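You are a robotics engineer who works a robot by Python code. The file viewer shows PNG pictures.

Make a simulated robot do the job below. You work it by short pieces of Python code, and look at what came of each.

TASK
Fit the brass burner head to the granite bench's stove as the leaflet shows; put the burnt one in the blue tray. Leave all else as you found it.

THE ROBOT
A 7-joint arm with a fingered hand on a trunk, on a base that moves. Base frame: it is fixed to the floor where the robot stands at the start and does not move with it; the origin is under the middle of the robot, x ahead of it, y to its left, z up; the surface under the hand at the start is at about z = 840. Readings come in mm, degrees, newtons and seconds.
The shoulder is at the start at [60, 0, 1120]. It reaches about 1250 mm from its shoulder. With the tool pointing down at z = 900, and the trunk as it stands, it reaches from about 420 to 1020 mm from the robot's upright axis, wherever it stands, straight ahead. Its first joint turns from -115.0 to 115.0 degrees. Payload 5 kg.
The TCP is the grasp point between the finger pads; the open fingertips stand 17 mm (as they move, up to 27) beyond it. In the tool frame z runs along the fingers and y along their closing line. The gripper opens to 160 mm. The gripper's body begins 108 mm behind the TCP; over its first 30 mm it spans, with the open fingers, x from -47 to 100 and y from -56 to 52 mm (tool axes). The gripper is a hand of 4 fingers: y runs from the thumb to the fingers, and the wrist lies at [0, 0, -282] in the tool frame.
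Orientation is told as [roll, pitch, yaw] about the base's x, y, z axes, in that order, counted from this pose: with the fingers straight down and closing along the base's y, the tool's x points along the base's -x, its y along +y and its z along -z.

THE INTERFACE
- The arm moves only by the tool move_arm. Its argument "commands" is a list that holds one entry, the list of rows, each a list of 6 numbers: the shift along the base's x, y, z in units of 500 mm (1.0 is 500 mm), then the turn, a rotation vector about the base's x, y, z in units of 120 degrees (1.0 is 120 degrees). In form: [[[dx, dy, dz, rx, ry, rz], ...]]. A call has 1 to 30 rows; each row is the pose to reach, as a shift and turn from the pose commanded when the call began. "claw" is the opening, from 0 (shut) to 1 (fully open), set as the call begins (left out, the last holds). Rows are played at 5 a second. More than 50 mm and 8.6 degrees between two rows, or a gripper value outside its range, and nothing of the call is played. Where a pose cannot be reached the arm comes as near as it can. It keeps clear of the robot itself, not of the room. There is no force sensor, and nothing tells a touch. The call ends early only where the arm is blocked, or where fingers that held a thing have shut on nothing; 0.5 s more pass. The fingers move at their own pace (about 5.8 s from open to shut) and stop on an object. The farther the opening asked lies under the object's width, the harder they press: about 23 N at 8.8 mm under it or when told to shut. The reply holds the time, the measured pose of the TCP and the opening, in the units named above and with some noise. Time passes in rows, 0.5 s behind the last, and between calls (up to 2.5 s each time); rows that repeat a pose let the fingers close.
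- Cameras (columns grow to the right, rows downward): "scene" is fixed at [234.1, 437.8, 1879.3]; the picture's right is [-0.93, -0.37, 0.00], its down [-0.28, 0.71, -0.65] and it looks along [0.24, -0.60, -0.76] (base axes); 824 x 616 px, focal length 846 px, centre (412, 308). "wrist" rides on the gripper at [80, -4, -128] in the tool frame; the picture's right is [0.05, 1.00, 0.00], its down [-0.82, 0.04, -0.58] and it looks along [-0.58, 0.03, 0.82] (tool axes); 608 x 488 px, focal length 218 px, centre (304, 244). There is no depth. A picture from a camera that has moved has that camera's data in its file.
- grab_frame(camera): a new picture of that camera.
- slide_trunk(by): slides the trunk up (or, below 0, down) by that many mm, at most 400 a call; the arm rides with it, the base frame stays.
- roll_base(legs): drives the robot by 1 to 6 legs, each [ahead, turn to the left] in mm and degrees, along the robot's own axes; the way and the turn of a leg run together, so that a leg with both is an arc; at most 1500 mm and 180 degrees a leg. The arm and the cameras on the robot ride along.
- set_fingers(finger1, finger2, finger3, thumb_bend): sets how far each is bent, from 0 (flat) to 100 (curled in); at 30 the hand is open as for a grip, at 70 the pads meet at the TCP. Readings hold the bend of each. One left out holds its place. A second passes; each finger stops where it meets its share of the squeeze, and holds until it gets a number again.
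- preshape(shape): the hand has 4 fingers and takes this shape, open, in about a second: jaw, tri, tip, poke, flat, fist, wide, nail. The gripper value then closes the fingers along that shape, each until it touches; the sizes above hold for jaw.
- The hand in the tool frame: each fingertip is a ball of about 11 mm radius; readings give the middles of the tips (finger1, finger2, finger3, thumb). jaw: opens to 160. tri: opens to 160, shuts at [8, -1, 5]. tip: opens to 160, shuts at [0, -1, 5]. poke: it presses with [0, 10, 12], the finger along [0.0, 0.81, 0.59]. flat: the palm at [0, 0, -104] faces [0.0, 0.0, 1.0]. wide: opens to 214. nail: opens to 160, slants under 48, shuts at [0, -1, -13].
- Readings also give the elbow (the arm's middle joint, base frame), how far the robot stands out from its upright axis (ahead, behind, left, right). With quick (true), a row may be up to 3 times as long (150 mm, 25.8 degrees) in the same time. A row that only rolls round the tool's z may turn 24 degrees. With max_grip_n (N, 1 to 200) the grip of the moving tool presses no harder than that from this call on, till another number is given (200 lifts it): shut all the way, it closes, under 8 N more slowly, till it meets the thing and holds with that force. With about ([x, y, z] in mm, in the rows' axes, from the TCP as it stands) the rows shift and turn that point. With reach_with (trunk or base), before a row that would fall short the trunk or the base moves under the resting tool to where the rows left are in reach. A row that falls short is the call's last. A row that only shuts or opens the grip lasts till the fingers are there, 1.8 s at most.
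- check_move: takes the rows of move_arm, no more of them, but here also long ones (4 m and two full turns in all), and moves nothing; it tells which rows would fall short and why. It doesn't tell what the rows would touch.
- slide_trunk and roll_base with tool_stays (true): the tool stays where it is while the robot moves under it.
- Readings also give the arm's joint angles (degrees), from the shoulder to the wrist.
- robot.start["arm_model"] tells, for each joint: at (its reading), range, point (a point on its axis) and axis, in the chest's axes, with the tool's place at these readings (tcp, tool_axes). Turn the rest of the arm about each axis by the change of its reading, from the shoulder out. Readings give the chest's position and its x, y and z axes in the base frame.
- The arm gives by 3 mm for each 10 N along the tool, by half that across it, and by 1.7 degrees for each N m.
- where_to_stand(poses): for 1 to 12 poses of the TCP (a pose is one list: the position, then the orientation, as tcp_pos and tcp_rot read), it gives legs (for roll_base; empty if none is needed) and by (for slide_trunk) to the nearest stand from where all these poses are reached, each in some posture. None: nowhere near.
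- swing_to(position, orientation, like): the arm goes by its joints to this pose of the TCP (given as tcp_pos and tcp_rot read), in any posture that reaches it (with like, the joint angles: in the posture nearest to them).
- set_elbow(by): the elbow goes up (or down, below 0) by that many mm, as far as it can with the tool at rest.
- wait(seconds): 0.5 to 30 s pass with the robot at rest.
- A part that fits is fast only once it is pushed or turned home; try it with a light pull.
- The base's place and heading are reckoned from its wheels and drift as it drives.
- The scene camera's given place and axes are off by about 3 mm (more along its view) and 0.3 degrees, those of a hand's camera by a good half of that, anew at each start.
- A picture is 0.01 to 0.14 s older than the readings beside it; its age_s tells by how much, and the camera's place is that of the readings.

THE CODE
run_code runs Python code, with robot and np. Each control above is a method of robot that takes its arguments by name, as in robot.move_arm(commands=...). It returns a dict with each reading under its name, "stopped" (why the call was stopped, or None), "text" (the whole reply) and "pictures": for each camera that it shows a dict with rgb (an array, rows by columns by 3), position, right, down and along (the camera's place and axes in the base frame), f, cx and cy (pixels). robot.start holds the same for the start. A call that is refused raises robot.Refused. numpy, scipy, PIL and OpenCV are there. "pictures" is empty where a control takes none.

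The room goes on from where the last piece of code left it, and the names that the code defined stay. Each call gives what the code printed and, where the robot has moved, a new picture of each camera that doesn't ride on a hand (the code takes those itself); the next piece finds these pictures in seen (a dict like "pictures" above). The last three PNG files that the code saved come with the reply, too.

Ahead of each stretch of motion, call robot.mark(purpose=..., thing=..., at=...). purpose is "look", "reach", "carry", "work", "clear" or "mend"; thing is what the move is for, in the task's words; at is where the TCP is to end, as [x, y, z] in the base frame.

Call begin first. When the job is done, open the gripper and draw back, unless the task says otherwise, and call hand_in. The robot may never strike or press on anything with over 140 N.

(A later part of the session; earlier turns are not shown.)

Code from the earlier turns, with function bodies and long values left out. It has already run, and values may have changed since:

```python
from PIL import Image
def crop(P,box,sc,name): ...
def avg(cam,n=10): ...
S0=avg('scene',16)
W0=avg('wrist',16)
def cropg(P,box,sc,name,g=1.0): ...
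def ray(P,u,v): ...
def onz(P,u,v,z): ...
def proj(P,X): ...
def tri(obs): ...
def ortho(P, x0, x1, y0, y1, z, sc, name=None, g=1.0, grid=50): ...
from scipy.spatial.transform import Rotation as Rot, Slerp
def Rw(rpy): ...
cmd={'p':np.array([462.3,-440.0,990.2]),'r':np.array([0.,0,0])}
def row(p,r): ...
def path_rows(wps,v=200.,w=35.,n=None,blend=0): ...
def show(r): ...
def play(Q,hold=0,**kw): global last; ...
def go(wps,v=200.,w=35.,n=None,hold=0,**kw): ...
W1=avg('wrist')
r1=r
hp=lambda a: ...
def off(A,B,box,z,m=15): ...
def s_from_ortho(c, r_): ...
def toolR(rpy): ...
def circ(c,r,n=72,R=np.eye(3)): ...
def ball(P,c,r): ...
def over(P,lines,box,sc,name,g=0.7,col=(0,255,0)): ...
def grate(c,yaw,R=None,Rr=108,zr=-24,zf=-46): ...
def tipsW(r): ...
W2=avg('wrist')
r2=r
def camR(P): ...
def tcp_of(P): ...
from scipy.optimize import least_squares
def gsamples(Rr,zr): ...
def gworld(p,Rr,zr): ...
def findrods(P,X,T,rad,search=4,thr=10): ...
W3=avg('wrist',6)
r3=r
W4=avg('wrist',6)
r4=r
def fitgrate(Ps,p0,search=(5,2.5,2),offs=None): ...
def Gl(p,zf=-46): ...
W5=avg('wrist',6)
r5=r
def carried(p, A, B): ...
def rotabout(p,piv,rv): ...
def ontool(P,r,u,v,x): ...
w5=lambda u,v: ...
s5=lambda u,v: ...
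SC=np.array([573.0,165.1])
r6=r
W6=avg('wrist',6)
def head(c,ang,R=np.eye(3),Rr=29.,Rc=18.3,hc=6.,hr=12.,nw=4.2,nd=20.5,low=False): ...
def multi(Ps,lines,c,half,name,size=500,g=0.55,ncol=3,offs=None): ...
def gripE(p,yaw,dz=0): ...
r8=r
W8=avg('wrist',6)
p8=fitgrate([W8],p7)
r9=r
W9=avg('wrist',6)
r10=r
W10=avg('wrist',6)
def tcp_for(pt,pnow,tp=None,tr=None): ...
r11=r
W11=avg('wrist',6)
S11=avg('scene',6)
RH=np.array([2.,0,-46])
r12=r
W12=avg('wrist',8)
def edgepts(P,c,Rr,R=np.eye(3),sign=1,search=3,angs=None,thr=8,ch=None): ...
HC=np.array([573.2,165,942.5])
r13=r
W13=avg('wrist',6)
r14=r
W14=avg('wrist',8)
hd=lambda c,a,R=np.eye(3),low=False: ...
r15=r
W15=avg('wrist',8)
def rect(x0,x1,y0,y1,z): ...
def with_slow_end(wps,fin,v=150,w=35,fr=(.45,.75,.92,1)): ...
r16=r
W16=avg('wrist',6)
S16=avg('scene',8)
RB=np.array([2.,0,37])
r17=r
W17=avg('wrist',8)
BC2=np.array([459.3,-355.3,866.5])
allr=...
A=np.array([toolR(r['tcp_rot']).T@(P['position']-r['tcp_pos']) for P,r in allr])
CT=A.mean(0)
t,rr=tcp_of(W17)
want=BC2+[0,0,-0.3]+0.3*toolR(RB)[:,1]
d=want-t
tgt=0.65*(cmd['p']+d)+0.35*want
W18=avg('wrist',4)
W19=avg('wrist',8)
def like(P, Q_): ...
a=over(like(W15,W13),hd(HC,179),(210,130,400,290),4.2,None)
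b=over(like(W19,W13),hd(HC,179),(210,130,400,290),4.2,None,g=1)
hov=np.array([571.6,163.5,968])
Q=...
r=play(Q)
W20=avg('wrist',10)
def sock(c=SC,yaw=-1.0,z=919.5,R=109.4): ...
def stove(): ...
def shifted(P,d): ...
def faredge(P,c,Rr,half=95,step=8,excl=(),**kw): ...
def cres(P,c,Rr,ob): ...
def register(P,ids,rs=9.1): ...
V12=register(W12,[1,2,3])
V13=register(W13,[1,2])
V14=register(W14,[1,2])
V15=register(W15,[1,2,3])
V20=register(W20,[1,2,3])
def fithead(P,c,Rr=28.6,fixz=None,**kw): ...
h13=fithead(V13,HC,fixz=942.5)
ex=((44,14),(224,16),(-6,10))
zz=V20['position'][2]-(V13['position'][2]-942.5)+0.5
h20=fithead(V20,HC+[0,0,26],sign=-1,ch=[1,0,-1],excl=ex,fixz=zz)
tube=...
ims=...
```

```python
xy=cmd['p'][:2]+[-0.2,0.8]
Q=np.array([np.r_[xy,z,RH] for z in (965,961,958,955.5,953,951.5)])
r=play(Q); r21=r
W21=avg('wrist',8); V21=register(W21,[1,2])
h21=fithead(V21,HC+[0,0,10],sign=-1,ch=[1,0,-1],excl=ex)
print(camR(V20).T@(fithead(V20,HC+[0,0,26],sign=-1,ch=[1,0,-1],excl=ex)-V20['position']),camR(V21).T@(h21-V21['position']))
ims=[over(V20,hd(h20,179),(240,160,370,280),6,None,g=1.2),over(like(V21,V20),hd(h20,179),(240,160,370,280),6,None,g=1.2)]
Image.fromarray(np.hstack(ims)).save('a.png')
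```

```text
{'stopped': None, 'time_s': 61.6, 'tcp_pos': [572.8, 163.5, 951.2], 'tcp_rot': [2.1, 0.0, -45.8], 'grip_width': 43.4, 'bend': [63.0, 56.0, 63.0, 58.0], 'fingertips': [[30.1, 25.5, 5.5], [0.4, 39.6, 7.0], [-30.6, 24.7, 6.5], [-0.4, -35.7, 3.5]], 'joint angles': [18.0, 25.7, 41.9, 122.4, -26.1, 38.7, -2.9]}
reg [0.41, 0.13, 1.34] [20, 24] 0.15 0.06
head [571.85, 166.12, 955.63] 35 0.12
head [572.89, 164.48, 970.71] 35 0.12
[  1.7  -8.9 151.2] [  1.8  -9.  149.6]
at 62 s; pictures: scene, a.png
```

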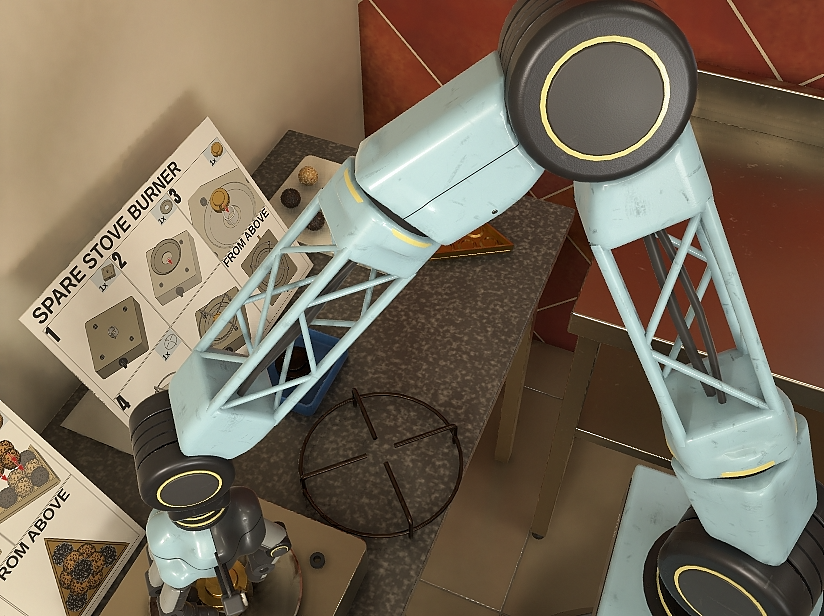

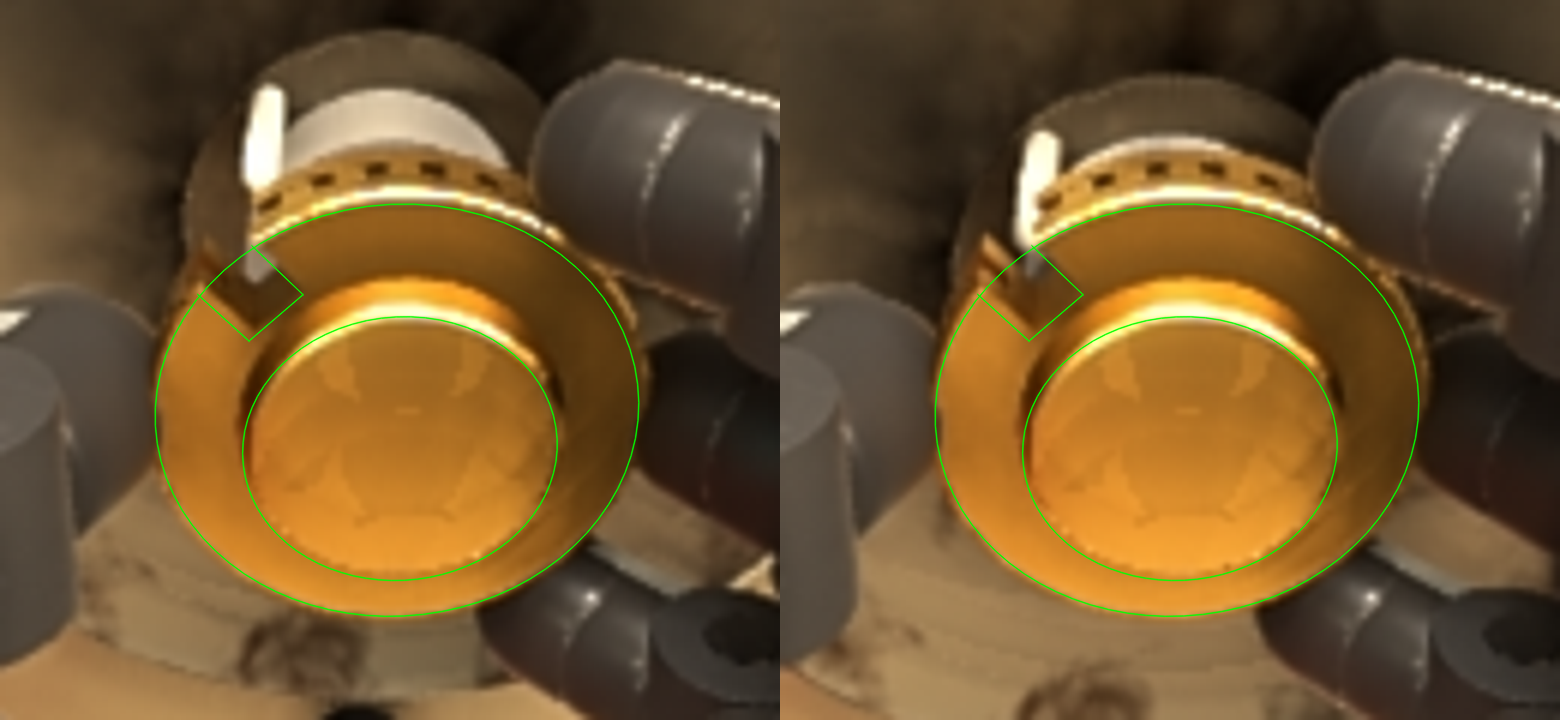

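```python
robot.mark(purpose='work',thing='brass burner head, pressed home',at=[572,164,941])
Q=np.array([np.r_[xy,z,RH] for z in (949,946,943,940.5,938.5)])
r=play(Q); r22=r
W22=avg('wrist',8); V22=register(W22,[1,2])
h22=fithead(V22,HC,sign=-1,ch=[1,0,-1],excl=ex); print(tcp_of(V22))
ims=[over(V14,hd(h13,179),(240,160,370,280),6,None,g=.6),over(V22,hd(h13,179),(240,160,370,280),6,None,g=1.2)]
Image.fromarray(np.hstack(ims)).save('a.png')
```

```text
{'stopped': None, 'time_s': 62.9, 'tcp_pos': [572.0, 164.4, 939.9], 'tcp_rot': [2.3, 0.0, -45.8], 'grip_width': 43.5, 'bend': [63.0, 56.0, 63.0, 58.0], 'fingertips': [[30.4, 23.2, 4.7], [-0.3, 38.5, 6.2], [-30.6, 24.7, 6.5], [0.2, -36.7, 3.8]], 'joint angles': [17.0, 26.6, 40.8, 122.8, -27.3, 37.4, -1.8]}
reg [-0.33, 0.23, 1.35] [15, 24] 0.23 0.07
head [572.81, 166.32, 944.81] 35 0.14
(array([572.1, 165.5, 942.6]), array([  2.3,  -0.1, -45.7]))
at 63 s; pictures: scene, a.png
```

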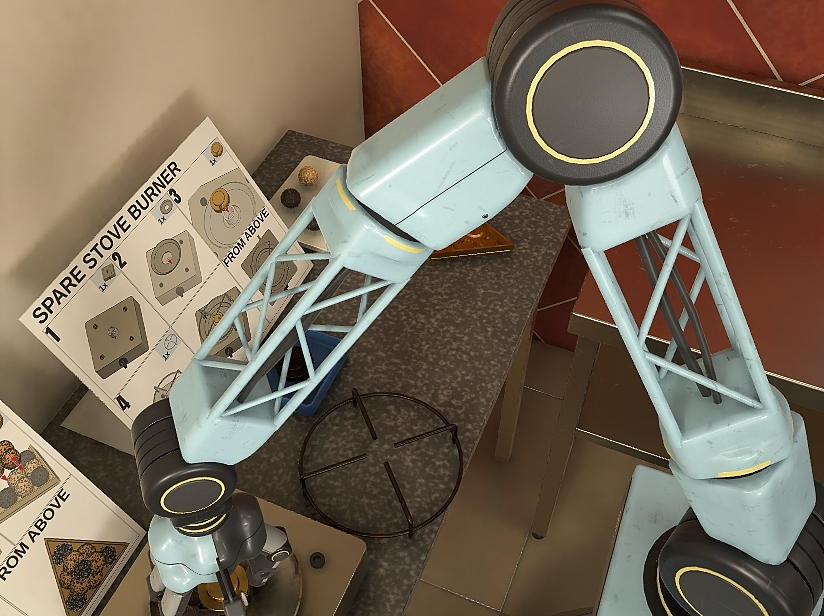

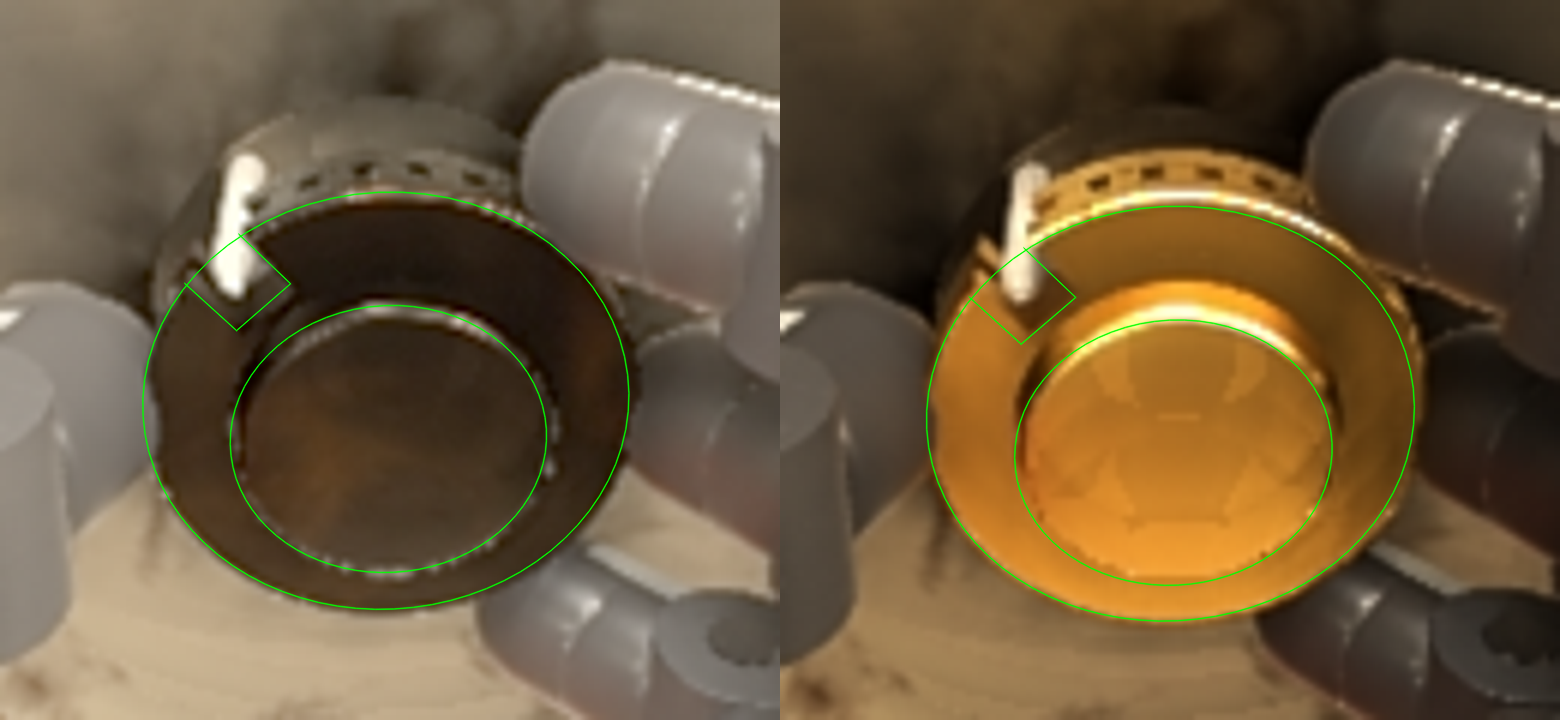

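```python
robot.mark(purpose='clear',thing='brass burner head',at=[572,164,990])
r=go([(cmd['p'],cmd['r'])],n=1,claw=0.5,max_grip_n=200); r23=r
W23=avg('wrist',8); V23=register(W23,[1,2])
h23=fithead(V23,HC,sign=-1,ch=[1,0,-1]); fithead(V23,HC,sign=-1,ch=[1,0,-1],fixz=942.5); print(h13)
ims=[over(V13,hd(h13,179),(240,160,370,280),6,None,g=.6),over(V23,hd(h13,179),(240,160,370,280),6,None,g=1.2)]
Image.fromarray(np.hstack(ims)).save('a.png')
```

```text
{'stopped': None, 'time_s': 64.8, 'tcp_pos': [570.7, 166.1, 939.1], 'tcp_rot': [2.1, 0.0, -45.8], 'grip_width': 81.0, 'bend': [50.0, 49.0, 50.0, 50.0], 'fingertips': [[30.0, 50.1, 5.8], [-0.3, 51.7, 6.1], [-29.9, 49.3, 6.4], [-0.6, -52.7, 3.8]], 'joint angles': [16.8, 26.8, 40.7, 122.8, -27.4, 37.3, -1.7]}
reg [-0.29, 0.47, 0.62] [15, 24] 0.17 0.08
head [572.3, 166.05, 944.98] 53 0.1
head [574.15, 164.59, 942.52] 53 0.25
[573.8 164.5 942.5]
at 65 s; pictures: scene, a.png
```

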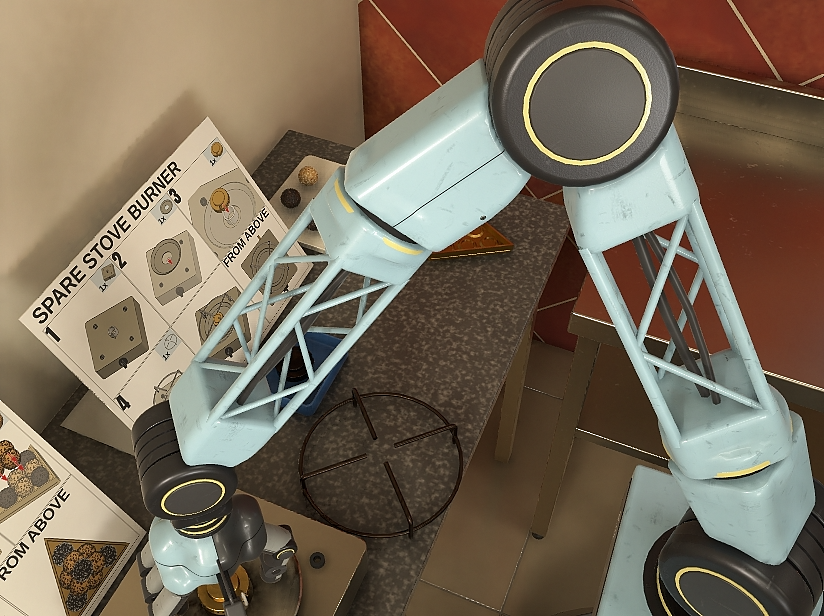

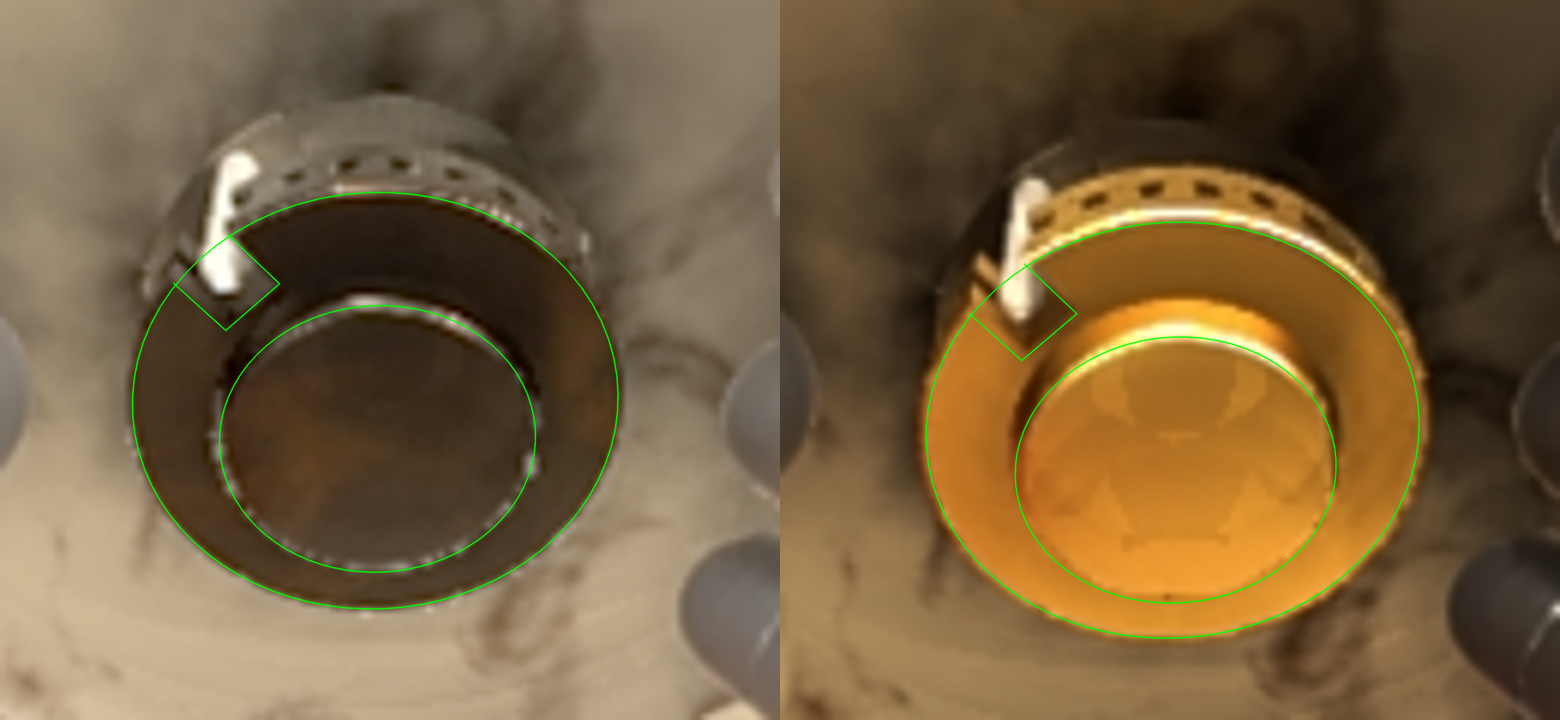

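```python
pB=np.r_[490.0,-90.4,888.0,0,0,-1.4]
pe,re=gripE(pB,-46.4); print(pe,re)
print(robot.check_move(commands=[[row(pe+[0,0,100],re),row(pe,re),row([531,124,1010],[5.8,0,-46]),row([528,121,953],[5.8,0,-46])]])['text'])
r=go([(cmd['p']+[-1,-2,50],cmd['r'])],n=4,claw=0.7)
robot.mark(purpose='reach',thing='pan support',at=[float(x) for x in pe])
r=robot.set_fingers(finger1=34.5,finger2=100,finger3=34.5,thumb_bend=35.5); show(r)
r=go([([505,0,1000],[3,0,-46]),(pe+[3,8,85],re),(pe+[0,0,34],re)],v=140); r24=r
W24=avg('wrist',8); S24=avg('scene',12)
p24=fitgrate([W24],pB)
print((tipsW(r24)-p24[:3])@Rw([0,0,-46.4]).as_matrix(),tcp_of(W24))
over(W24,Gl(p24,-47)+[ball(W24,t,11) for t in tipsW(r24)],(60,0,608,400),2.5,'a.png')
ims=[over(shifted(P,np.array([-.8,-.3,0])),hd([573,165.1,944],179),(195,556,260,616),12,None,g=g) for P,g in ((S11,.55),(S24,.8))]
Image.fromarray(np.hstack(ims)).save('b.png')
```

```text
[ 450.7 -127.8  886.5] [  4.    0.  -46.4]
every row is in reach
fingertips at the last pose, as now bent (base frame): [[544.0, 178.0, 953.0], [566.0, 157.0, 953.0], [585.0, 134.0, 953.0], [490.0, 85.0, 944.0]]
{'stopped': None, 'time_s': 66.0, 'tcp_pos': [571.1, 162.3, 989.6], 'tcp_rot': [2.2, -0.1, -45.8], 'grip_width': 110.3, 'bend': [42.0, 42.0, 42.0, 44.0], 'fingertips': [[29.5, 66.4, 7.6], [-0.3, 66.3, 7.2], [-29.2, 65.8, 5.8], [-0.7, -68.4, 4.2]], 'joint angles': [20.4, 22.4, 44.4, 121.2, -22.0, 42.3, -6.5]}
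{'stopped': None, 'time_s': 67.3, 'tcp_pos': [571.1, 162.1, 989.2], 'tcp_rot': [2.1, 0.0, -45.8], 'grip_width': 155.5, 'bend': [34.0, 63.0, 34.0, 36.0], 'fingertips': [[30.3, 83.0, 7.1], [0.2, 25.4, 4.8], [-30.1, 82.4, 6.5], [0.8, -85.1, 5.1]], 'joint angles': [20.4, 22.5, 44.3, 121.1, -22.0, 42.4, -6.5]}
{'stopped': None, 'time_s': 70.8, 'tcp_pos': [450.9, -126.3, 919.9], 'tcp_rot': [3.9, 0.0, -46.5], 'grip_width': 159.2, 'bend': [34.0, 99.0, 34.0, 35.0], 'fingertips': [[30.3, 83.0, 7.1], [-0.3, -26.2, -49.1], [-30.1, 82.4, 6.5], [0.3, -88.8, 3.9]], 'joint angles': [56.0, 17.1, 39.1, 140.1, -17.1, 25.6, -46.5]}
fit [489.0, -90.85, 889.9, -0.05, 0.19, -1.48] [89] 0.11
[[ -30.8   31.3   28.6]
 [  -0.4  -81.5   77.2]
 [  29.6   30.6   29.1]
 [  -1.1 -140.4   20.1]] (array([ 451.6, -125.5,  921.1]), array([  3.9,   0. , -46.4]))
at 71 s; pictures: scene, a.png, b.png
```

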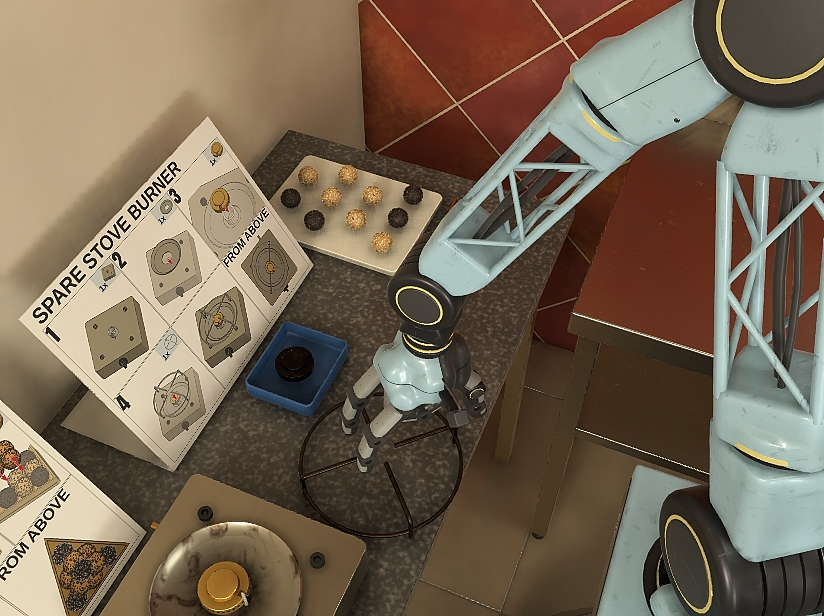

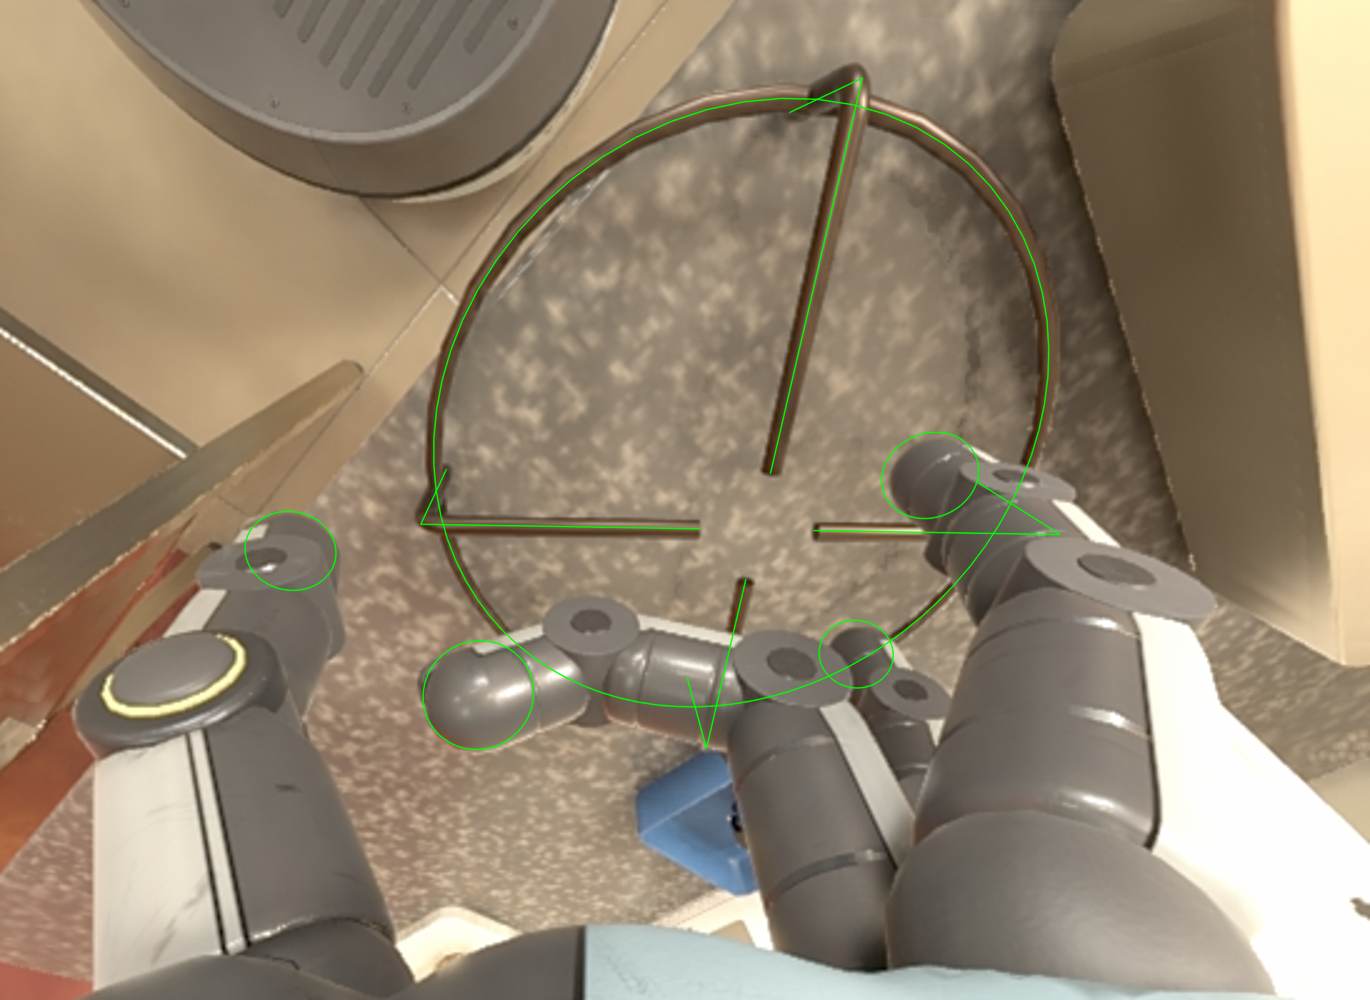

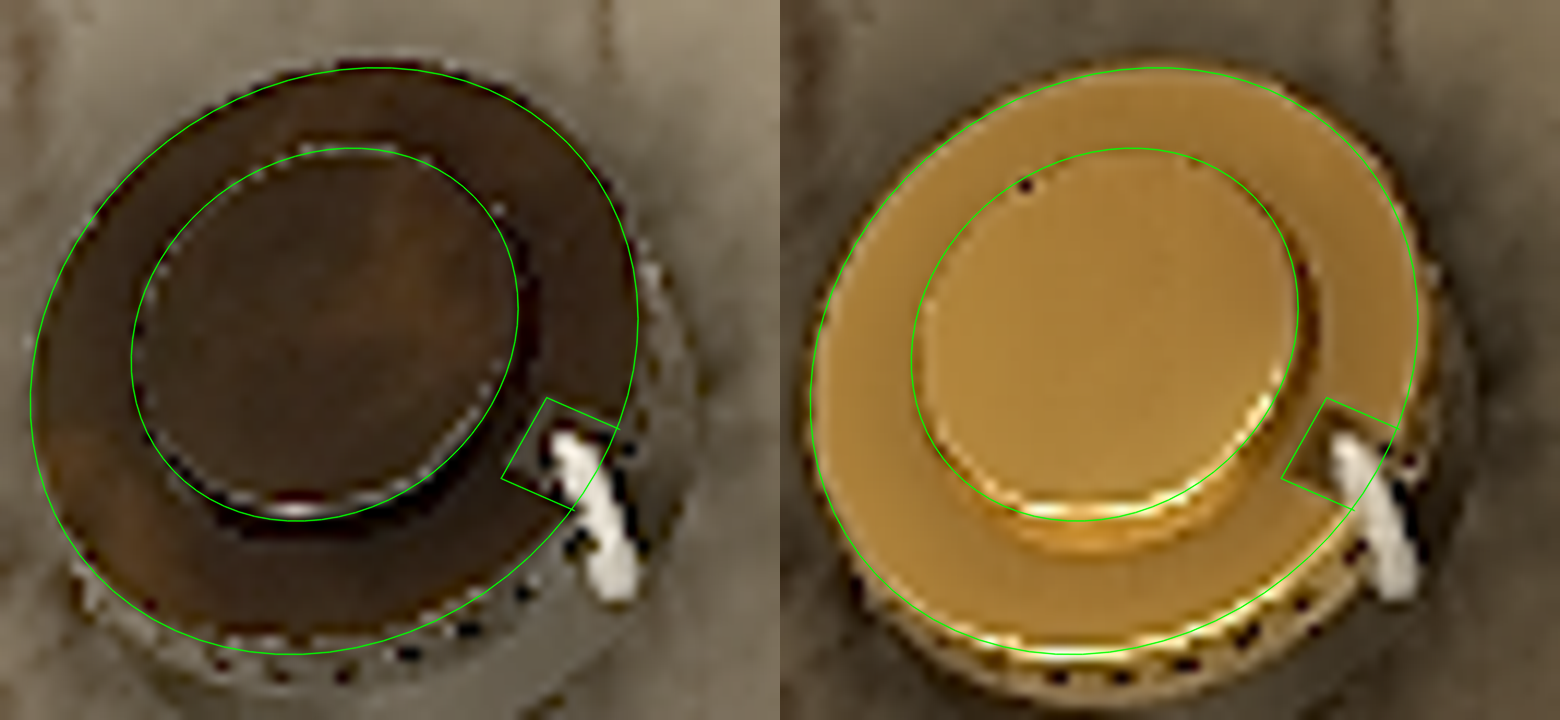

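```python
rel8=(tcp_of(W8)[0]-p8[:3])@Rw([0,0,45.7]).as_matrix(); rel24=(tcp_of(W24)[0]-p24[:3])@Rw([0,0,-46.4]).as_matrix(); print(rel8,rel24)
want=np.array([0,-56.5,rel8[2]+0.8]); d=Rw([0,0,-46.4]).apply(want-rel24); print(d)
tgt=cmd['p']+d+0.4*(np.array(r24['tcp_pos'])-cmd['p'])
r=go([(tgt,re)],n=4); r25=r
W25=avg('wrist',6); p25=fitgrate([W25],p24); rel=(tcp_of(W25)[0]-p25[:3])@Rw([0,0,-46.4]).as_matrix(); print(rel)
assert abs(rel[0])<3 and abs(rel[2]-want[2])<2
r=robot.set_fingers(finger1=48,finger3=48,thumb_bend=52); show(r); r26=r
W26=avg('wrist',6); p26=fitgrate([W26],p25,(7,4,2.5,2))
print((tipsW(r26)-p26[:3])@Rw([0,0,-46.4]).as_matrix())
over(W26,Gl(p26,-47),(60,0,608,400),2.5,'a.png')
```

```text
[ -1.1 -54.7  -1.7] [ -0.7 -51.   31.2]
[ -3.5  -4.3 -32.2]
{'stopped': None, 'time_s': 72.1, 'tcp_pos': [446.2, -129.8, 889.0], 'tcp_rot': [3.9, -0.1, -46.5], 'grip_width': 159.2, 'bend': [34.0, 100.0, 34.0, 35.0], 'fingertips': [[30.3, 83.0, 7.1], [-0.1, -25.5, -52.2], [-30.1, 82.4, 6.5], [0.3, -88.8, 3.9]], 'joint angles': [51.7, 20.7, 33.8, 141.1, -22.4, 21.1, -42.5]}
fit [489.45, -91.18, 888.86, -0.11, 0.39, -1.45] [85] 0.18
[ -0.4 -57.    0.2]
{'stopped': None, 'time_s': 74.1, 'tcp_pos': [446.5, -130.1, 889.1], 'tcp_rot': [3.6, -0.1, -46.5], 'grip_width': 122.5, 'bend': [37.0, 100.0, 37.0, 48.0], 'fingertips': [[29.5, 75.4, 6.6], [-0.1, -25.5, -52.2], [-30.0, 76.6, 7.4], [-0.3, -58.1, 6.1]], 'joint angles': [51.2, 20.6, 33.5, 141.0, -22.6, 21.4, -42.1]}
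fit [494.85, -85.5, 891.3, -0.84, 0.92, -1.5] [87] 0.18
[[ -30.4    9.9   -4.1]
 [  -1.1  -94.5   48.3]
 [  29.1   11.1   -4.7]
 [  -0.8 -123.4  -11.9]]
at 74 s; pictures: scene, a.png
```

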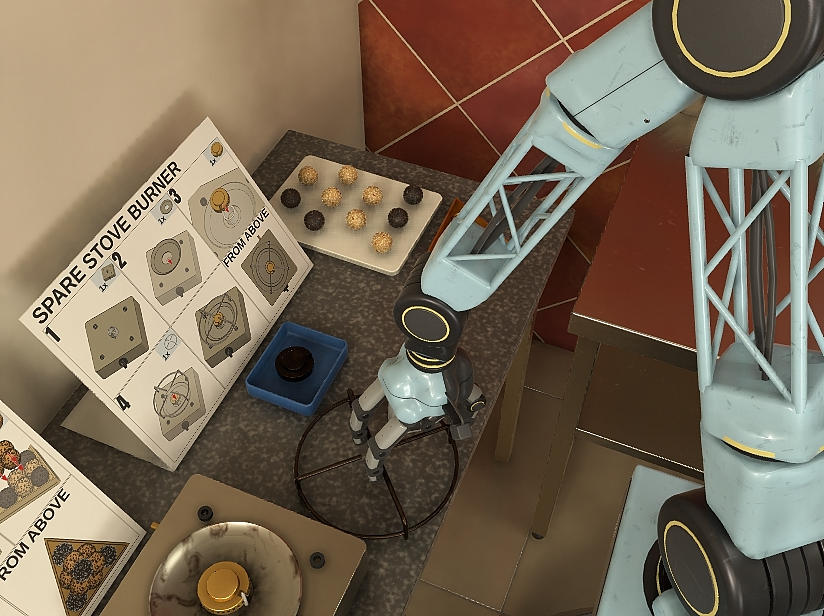

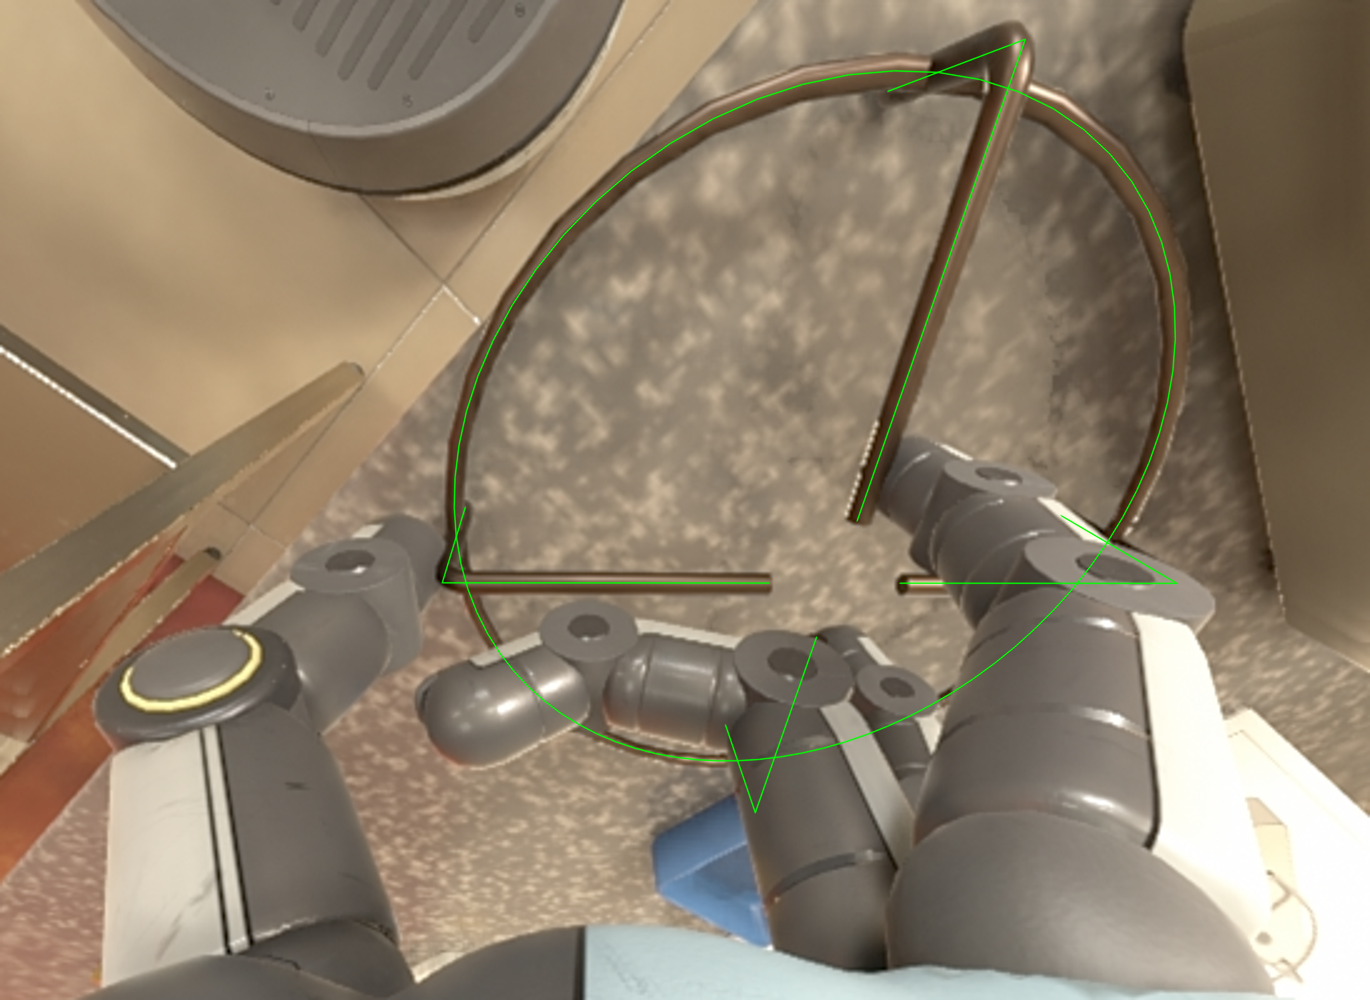

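```python
t26=tcp_of(W26); pn=p26.copy()
# grate pose as it would be with the hand at its commanded pose
M=Rw(cmd['r'])*Rw(t26[1]).inv(); pn=np.r_[cmd['p']+M.apply(p26[:3]-t26[0]),p26[3:6]]; print(pn)
wps=[tcp_for(np.r_[x],pn) for x in ([pn[0],pn[1]-1,935,-.6,.6,-1.4],[pn[0]+1,pn[1]+4,992,0,0,-1.2],[535,35,1012,0,0,-1],[571,157,1006,0,0,-1],[573,165.1,992,0,0,-1])]
fin=tcp_for(np.r_[573,165.1,974,0,0,-1],pn); print(fin)
robot.mark(purpose='carry',thing='pan support, back into its sockets on the stove',at=[float(fin[0][0]),float(fin[0][1]),float(fin[0][2]-15)])
r=play(with_slow_end(wps,fin,v=130,fr=(.5,.85,1))); r27=r
W27=avg('wrist',10); S27=avg('scene',10)
e=carried(p26,W26,W27); print(e)
p27=fitgrate([W27],e); 
SO=np.array([-.8,-.3,0.17])
fitgrate([W27,shifted(S27,SO)],p27)
over(W27,Gl(p27,-47)+stove()[:8],(160,0,608,340),3.3,'a.png')
over(shifted(S27,SO),Gl(p27,-47)+stove()[:8],(110,470,350,616),6,'b.png')
```

```text
[493.8 -87.6 890.5  -0.8   0.9  -1.5]
(array([526.9, 120.9, 970.2]), array([  5.2,  -0.1, -45.9]))
{'stopped': None, 'time_s': 78.4, 'tcp_pos': [526.5, 121.8, 970.3], 'tcp_rot': [4.7, 0.0, -45.9], 'grip_width': 122.5, 'bend': [37.0, 100.0, 37.0, 48.0], 'fingertips': [[29.5, 75.4, 6.6], [0.0, -24.8, -53.3], [-30.0, 76.6, 7.4], [-0.3, -58.1, 6.1]], 'joint angles': [29.2, 18.2, 47.7, 130.8, -20.4, 33.9, -10.7]}
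[572.6 166.2 974.8   0.1   0.2  -1.3]
fit [572.64, 166.15, 974.75, 0.08, 0.13, -1.42] [96] 0.21
fit [572.69, 165.42, 974.83, 0.47, 0.11, -1.66] [98, 71] 0.3
at 78 s; pictures: scene, a.png, b.png
```

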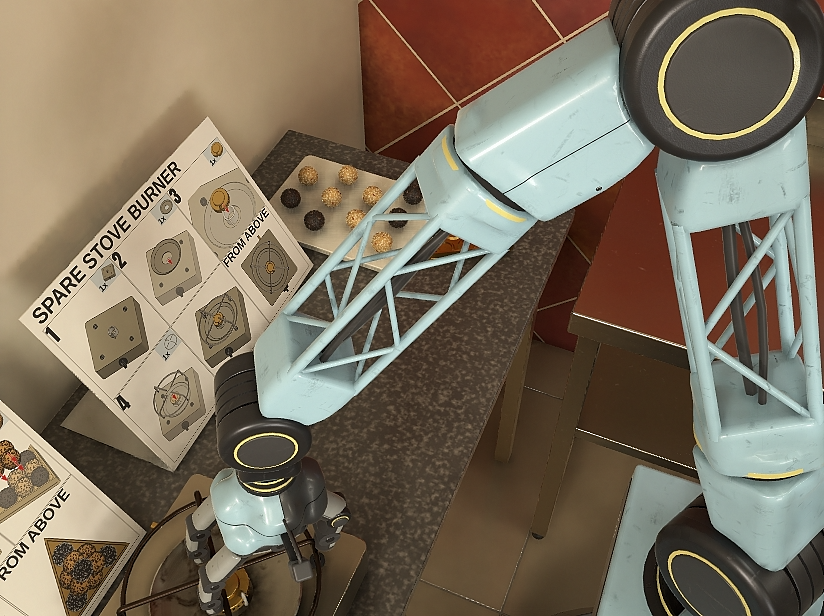

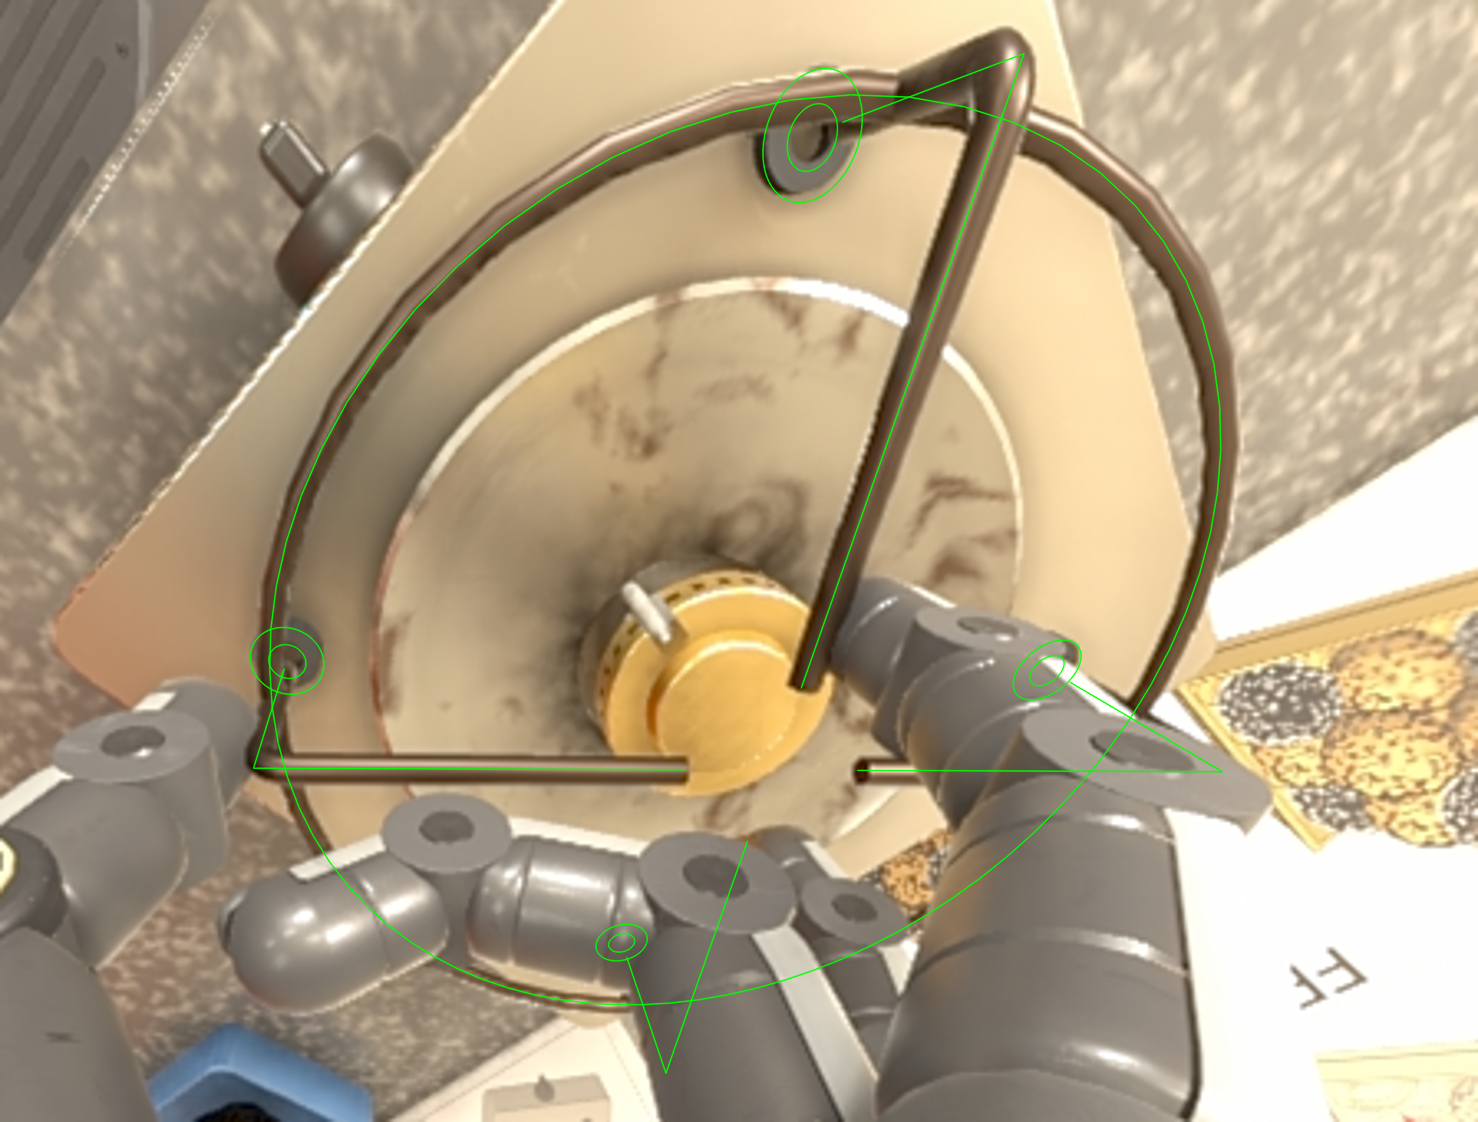

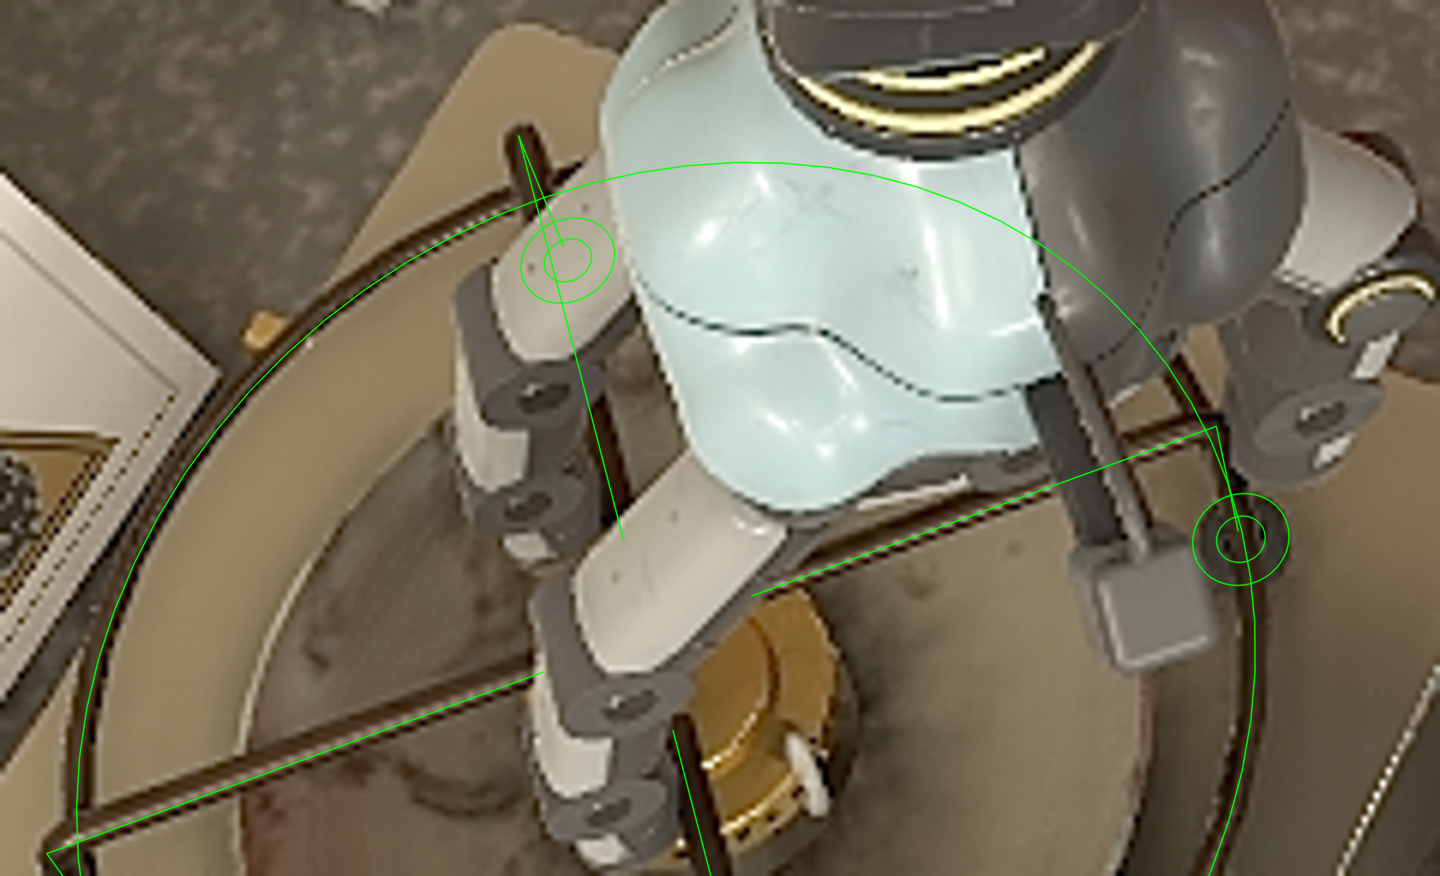

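```python
def fit3(P,p0):
    p=np.array(p0,float)
    mk=lambda q:np.r_[q[0],q[1],p0[2],p0[3],p0[4],q[2]]
    for se in (4,2.5,2):
        X,T,rad=gworld(p,109.4,-25.9); i,uv,n=findrods(P,X,T,rad,se)
        s=least_squares(lambda q:((proj(P,gworld(mk(q),109.4,-25.9)[0][i])-uv)*n).sum(1)/.4,p[[0,1,5]],loss='cauchy'); p=mk(s.x)
    return np.round(p,2).tolist()
print('scene orig',fit3(S0,np.r_[573.3,164.2,958.85,0,0,-1]))
print('scene now',fit3(S27,np.r_[573,165,974.8,0.08,.13,-1.4]))
# sockets in the scene picture
for i in (2,3):
    c=sock()[i].copy()
    for se in (3,1.5):
        ob=faredge(S24,c,9.1,search=se,ch=[1,0,0],half=110); s=least_squares(lambda q:cres(S24,np.r_[q,919.5],9.1,ob),c[:2]); c[:2]=s.x
    print('scene socket',i,c,np.round(c-sock()[i],2).tolist())
# wrist registration with the visible socket edges
d=np.zeros(3)
for se in (3,1.5):
    P=shifted(W27,d)
    obs=[edgepts(P,sock()[1],9.1,angs=np.arange(-70,5,6),search=se,ch=[1,0,0]),edgepts(P,sock()[2],9.1,angs=np.arange(-40,35,6),search=se,ch=[1,0,0])]
    oh=edgepts(P,h23,28.6,angs=np.r_[np.arange(-110,-80,4),np.arange(-50,25,4)],search=se,sign=-1,ch=[1,0,-1])
    s=least_squares(lambda d:np.concatenate([cres(shifted(W27,d),sock()[i],9.1,o)/.4 for i,o in zip((1,2),obs)]+[cres(shifted(W27,d),np.array([573,165.5,944.1]),28.8,oh)/1.5,d/1.0]),d,loss='cauchy'); d=s.x
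print('wrist shift',np.round(d,2).tolist(),[len(o[0]) for o in obs],'grate',p27[:3]+d)
V27=shifted(W27,d); pg=p27+np.r_[d,0,0,0]
feet=[l[-1] for l in Gl(pg,-48)[1:]]
L=[circ(s_,9.1) for s_ in sock()]+[circ(s_,4.4) for s_ in sock()]+[circ(f,3) for f in feet]
a=over(V27,L,(375,5,485,75),8,None); b=over(V27,L,(220,175,290,245),8,None)
Image.fromarray(np.vstack([np.hstack([a,b]),np.hstack([over(V27,[],(375,5,485,75),8,None,g=.55),over(V27,[],(220,175,290,245),8,None,g=.55)])])).save('a.png')
```

```text
scene orig [574.05, 164.61, 958.85, 0.0, 0.0, -1.1]
scene now [574.02, 165.21, 974.8, 0.08, 0.13, -1.49]
scene socket 2 [494.9  88.7 919.5] [0.64, -0.39, 0.0]
scene socket 3 [650.   85.7 919.5] [1.03, -0.66, 0.0]
wrist shift [0.8, -0.19, 0.98] [13, 13] grate [573.4 166.  975.7]
at 78 s; pictures: a.png
```

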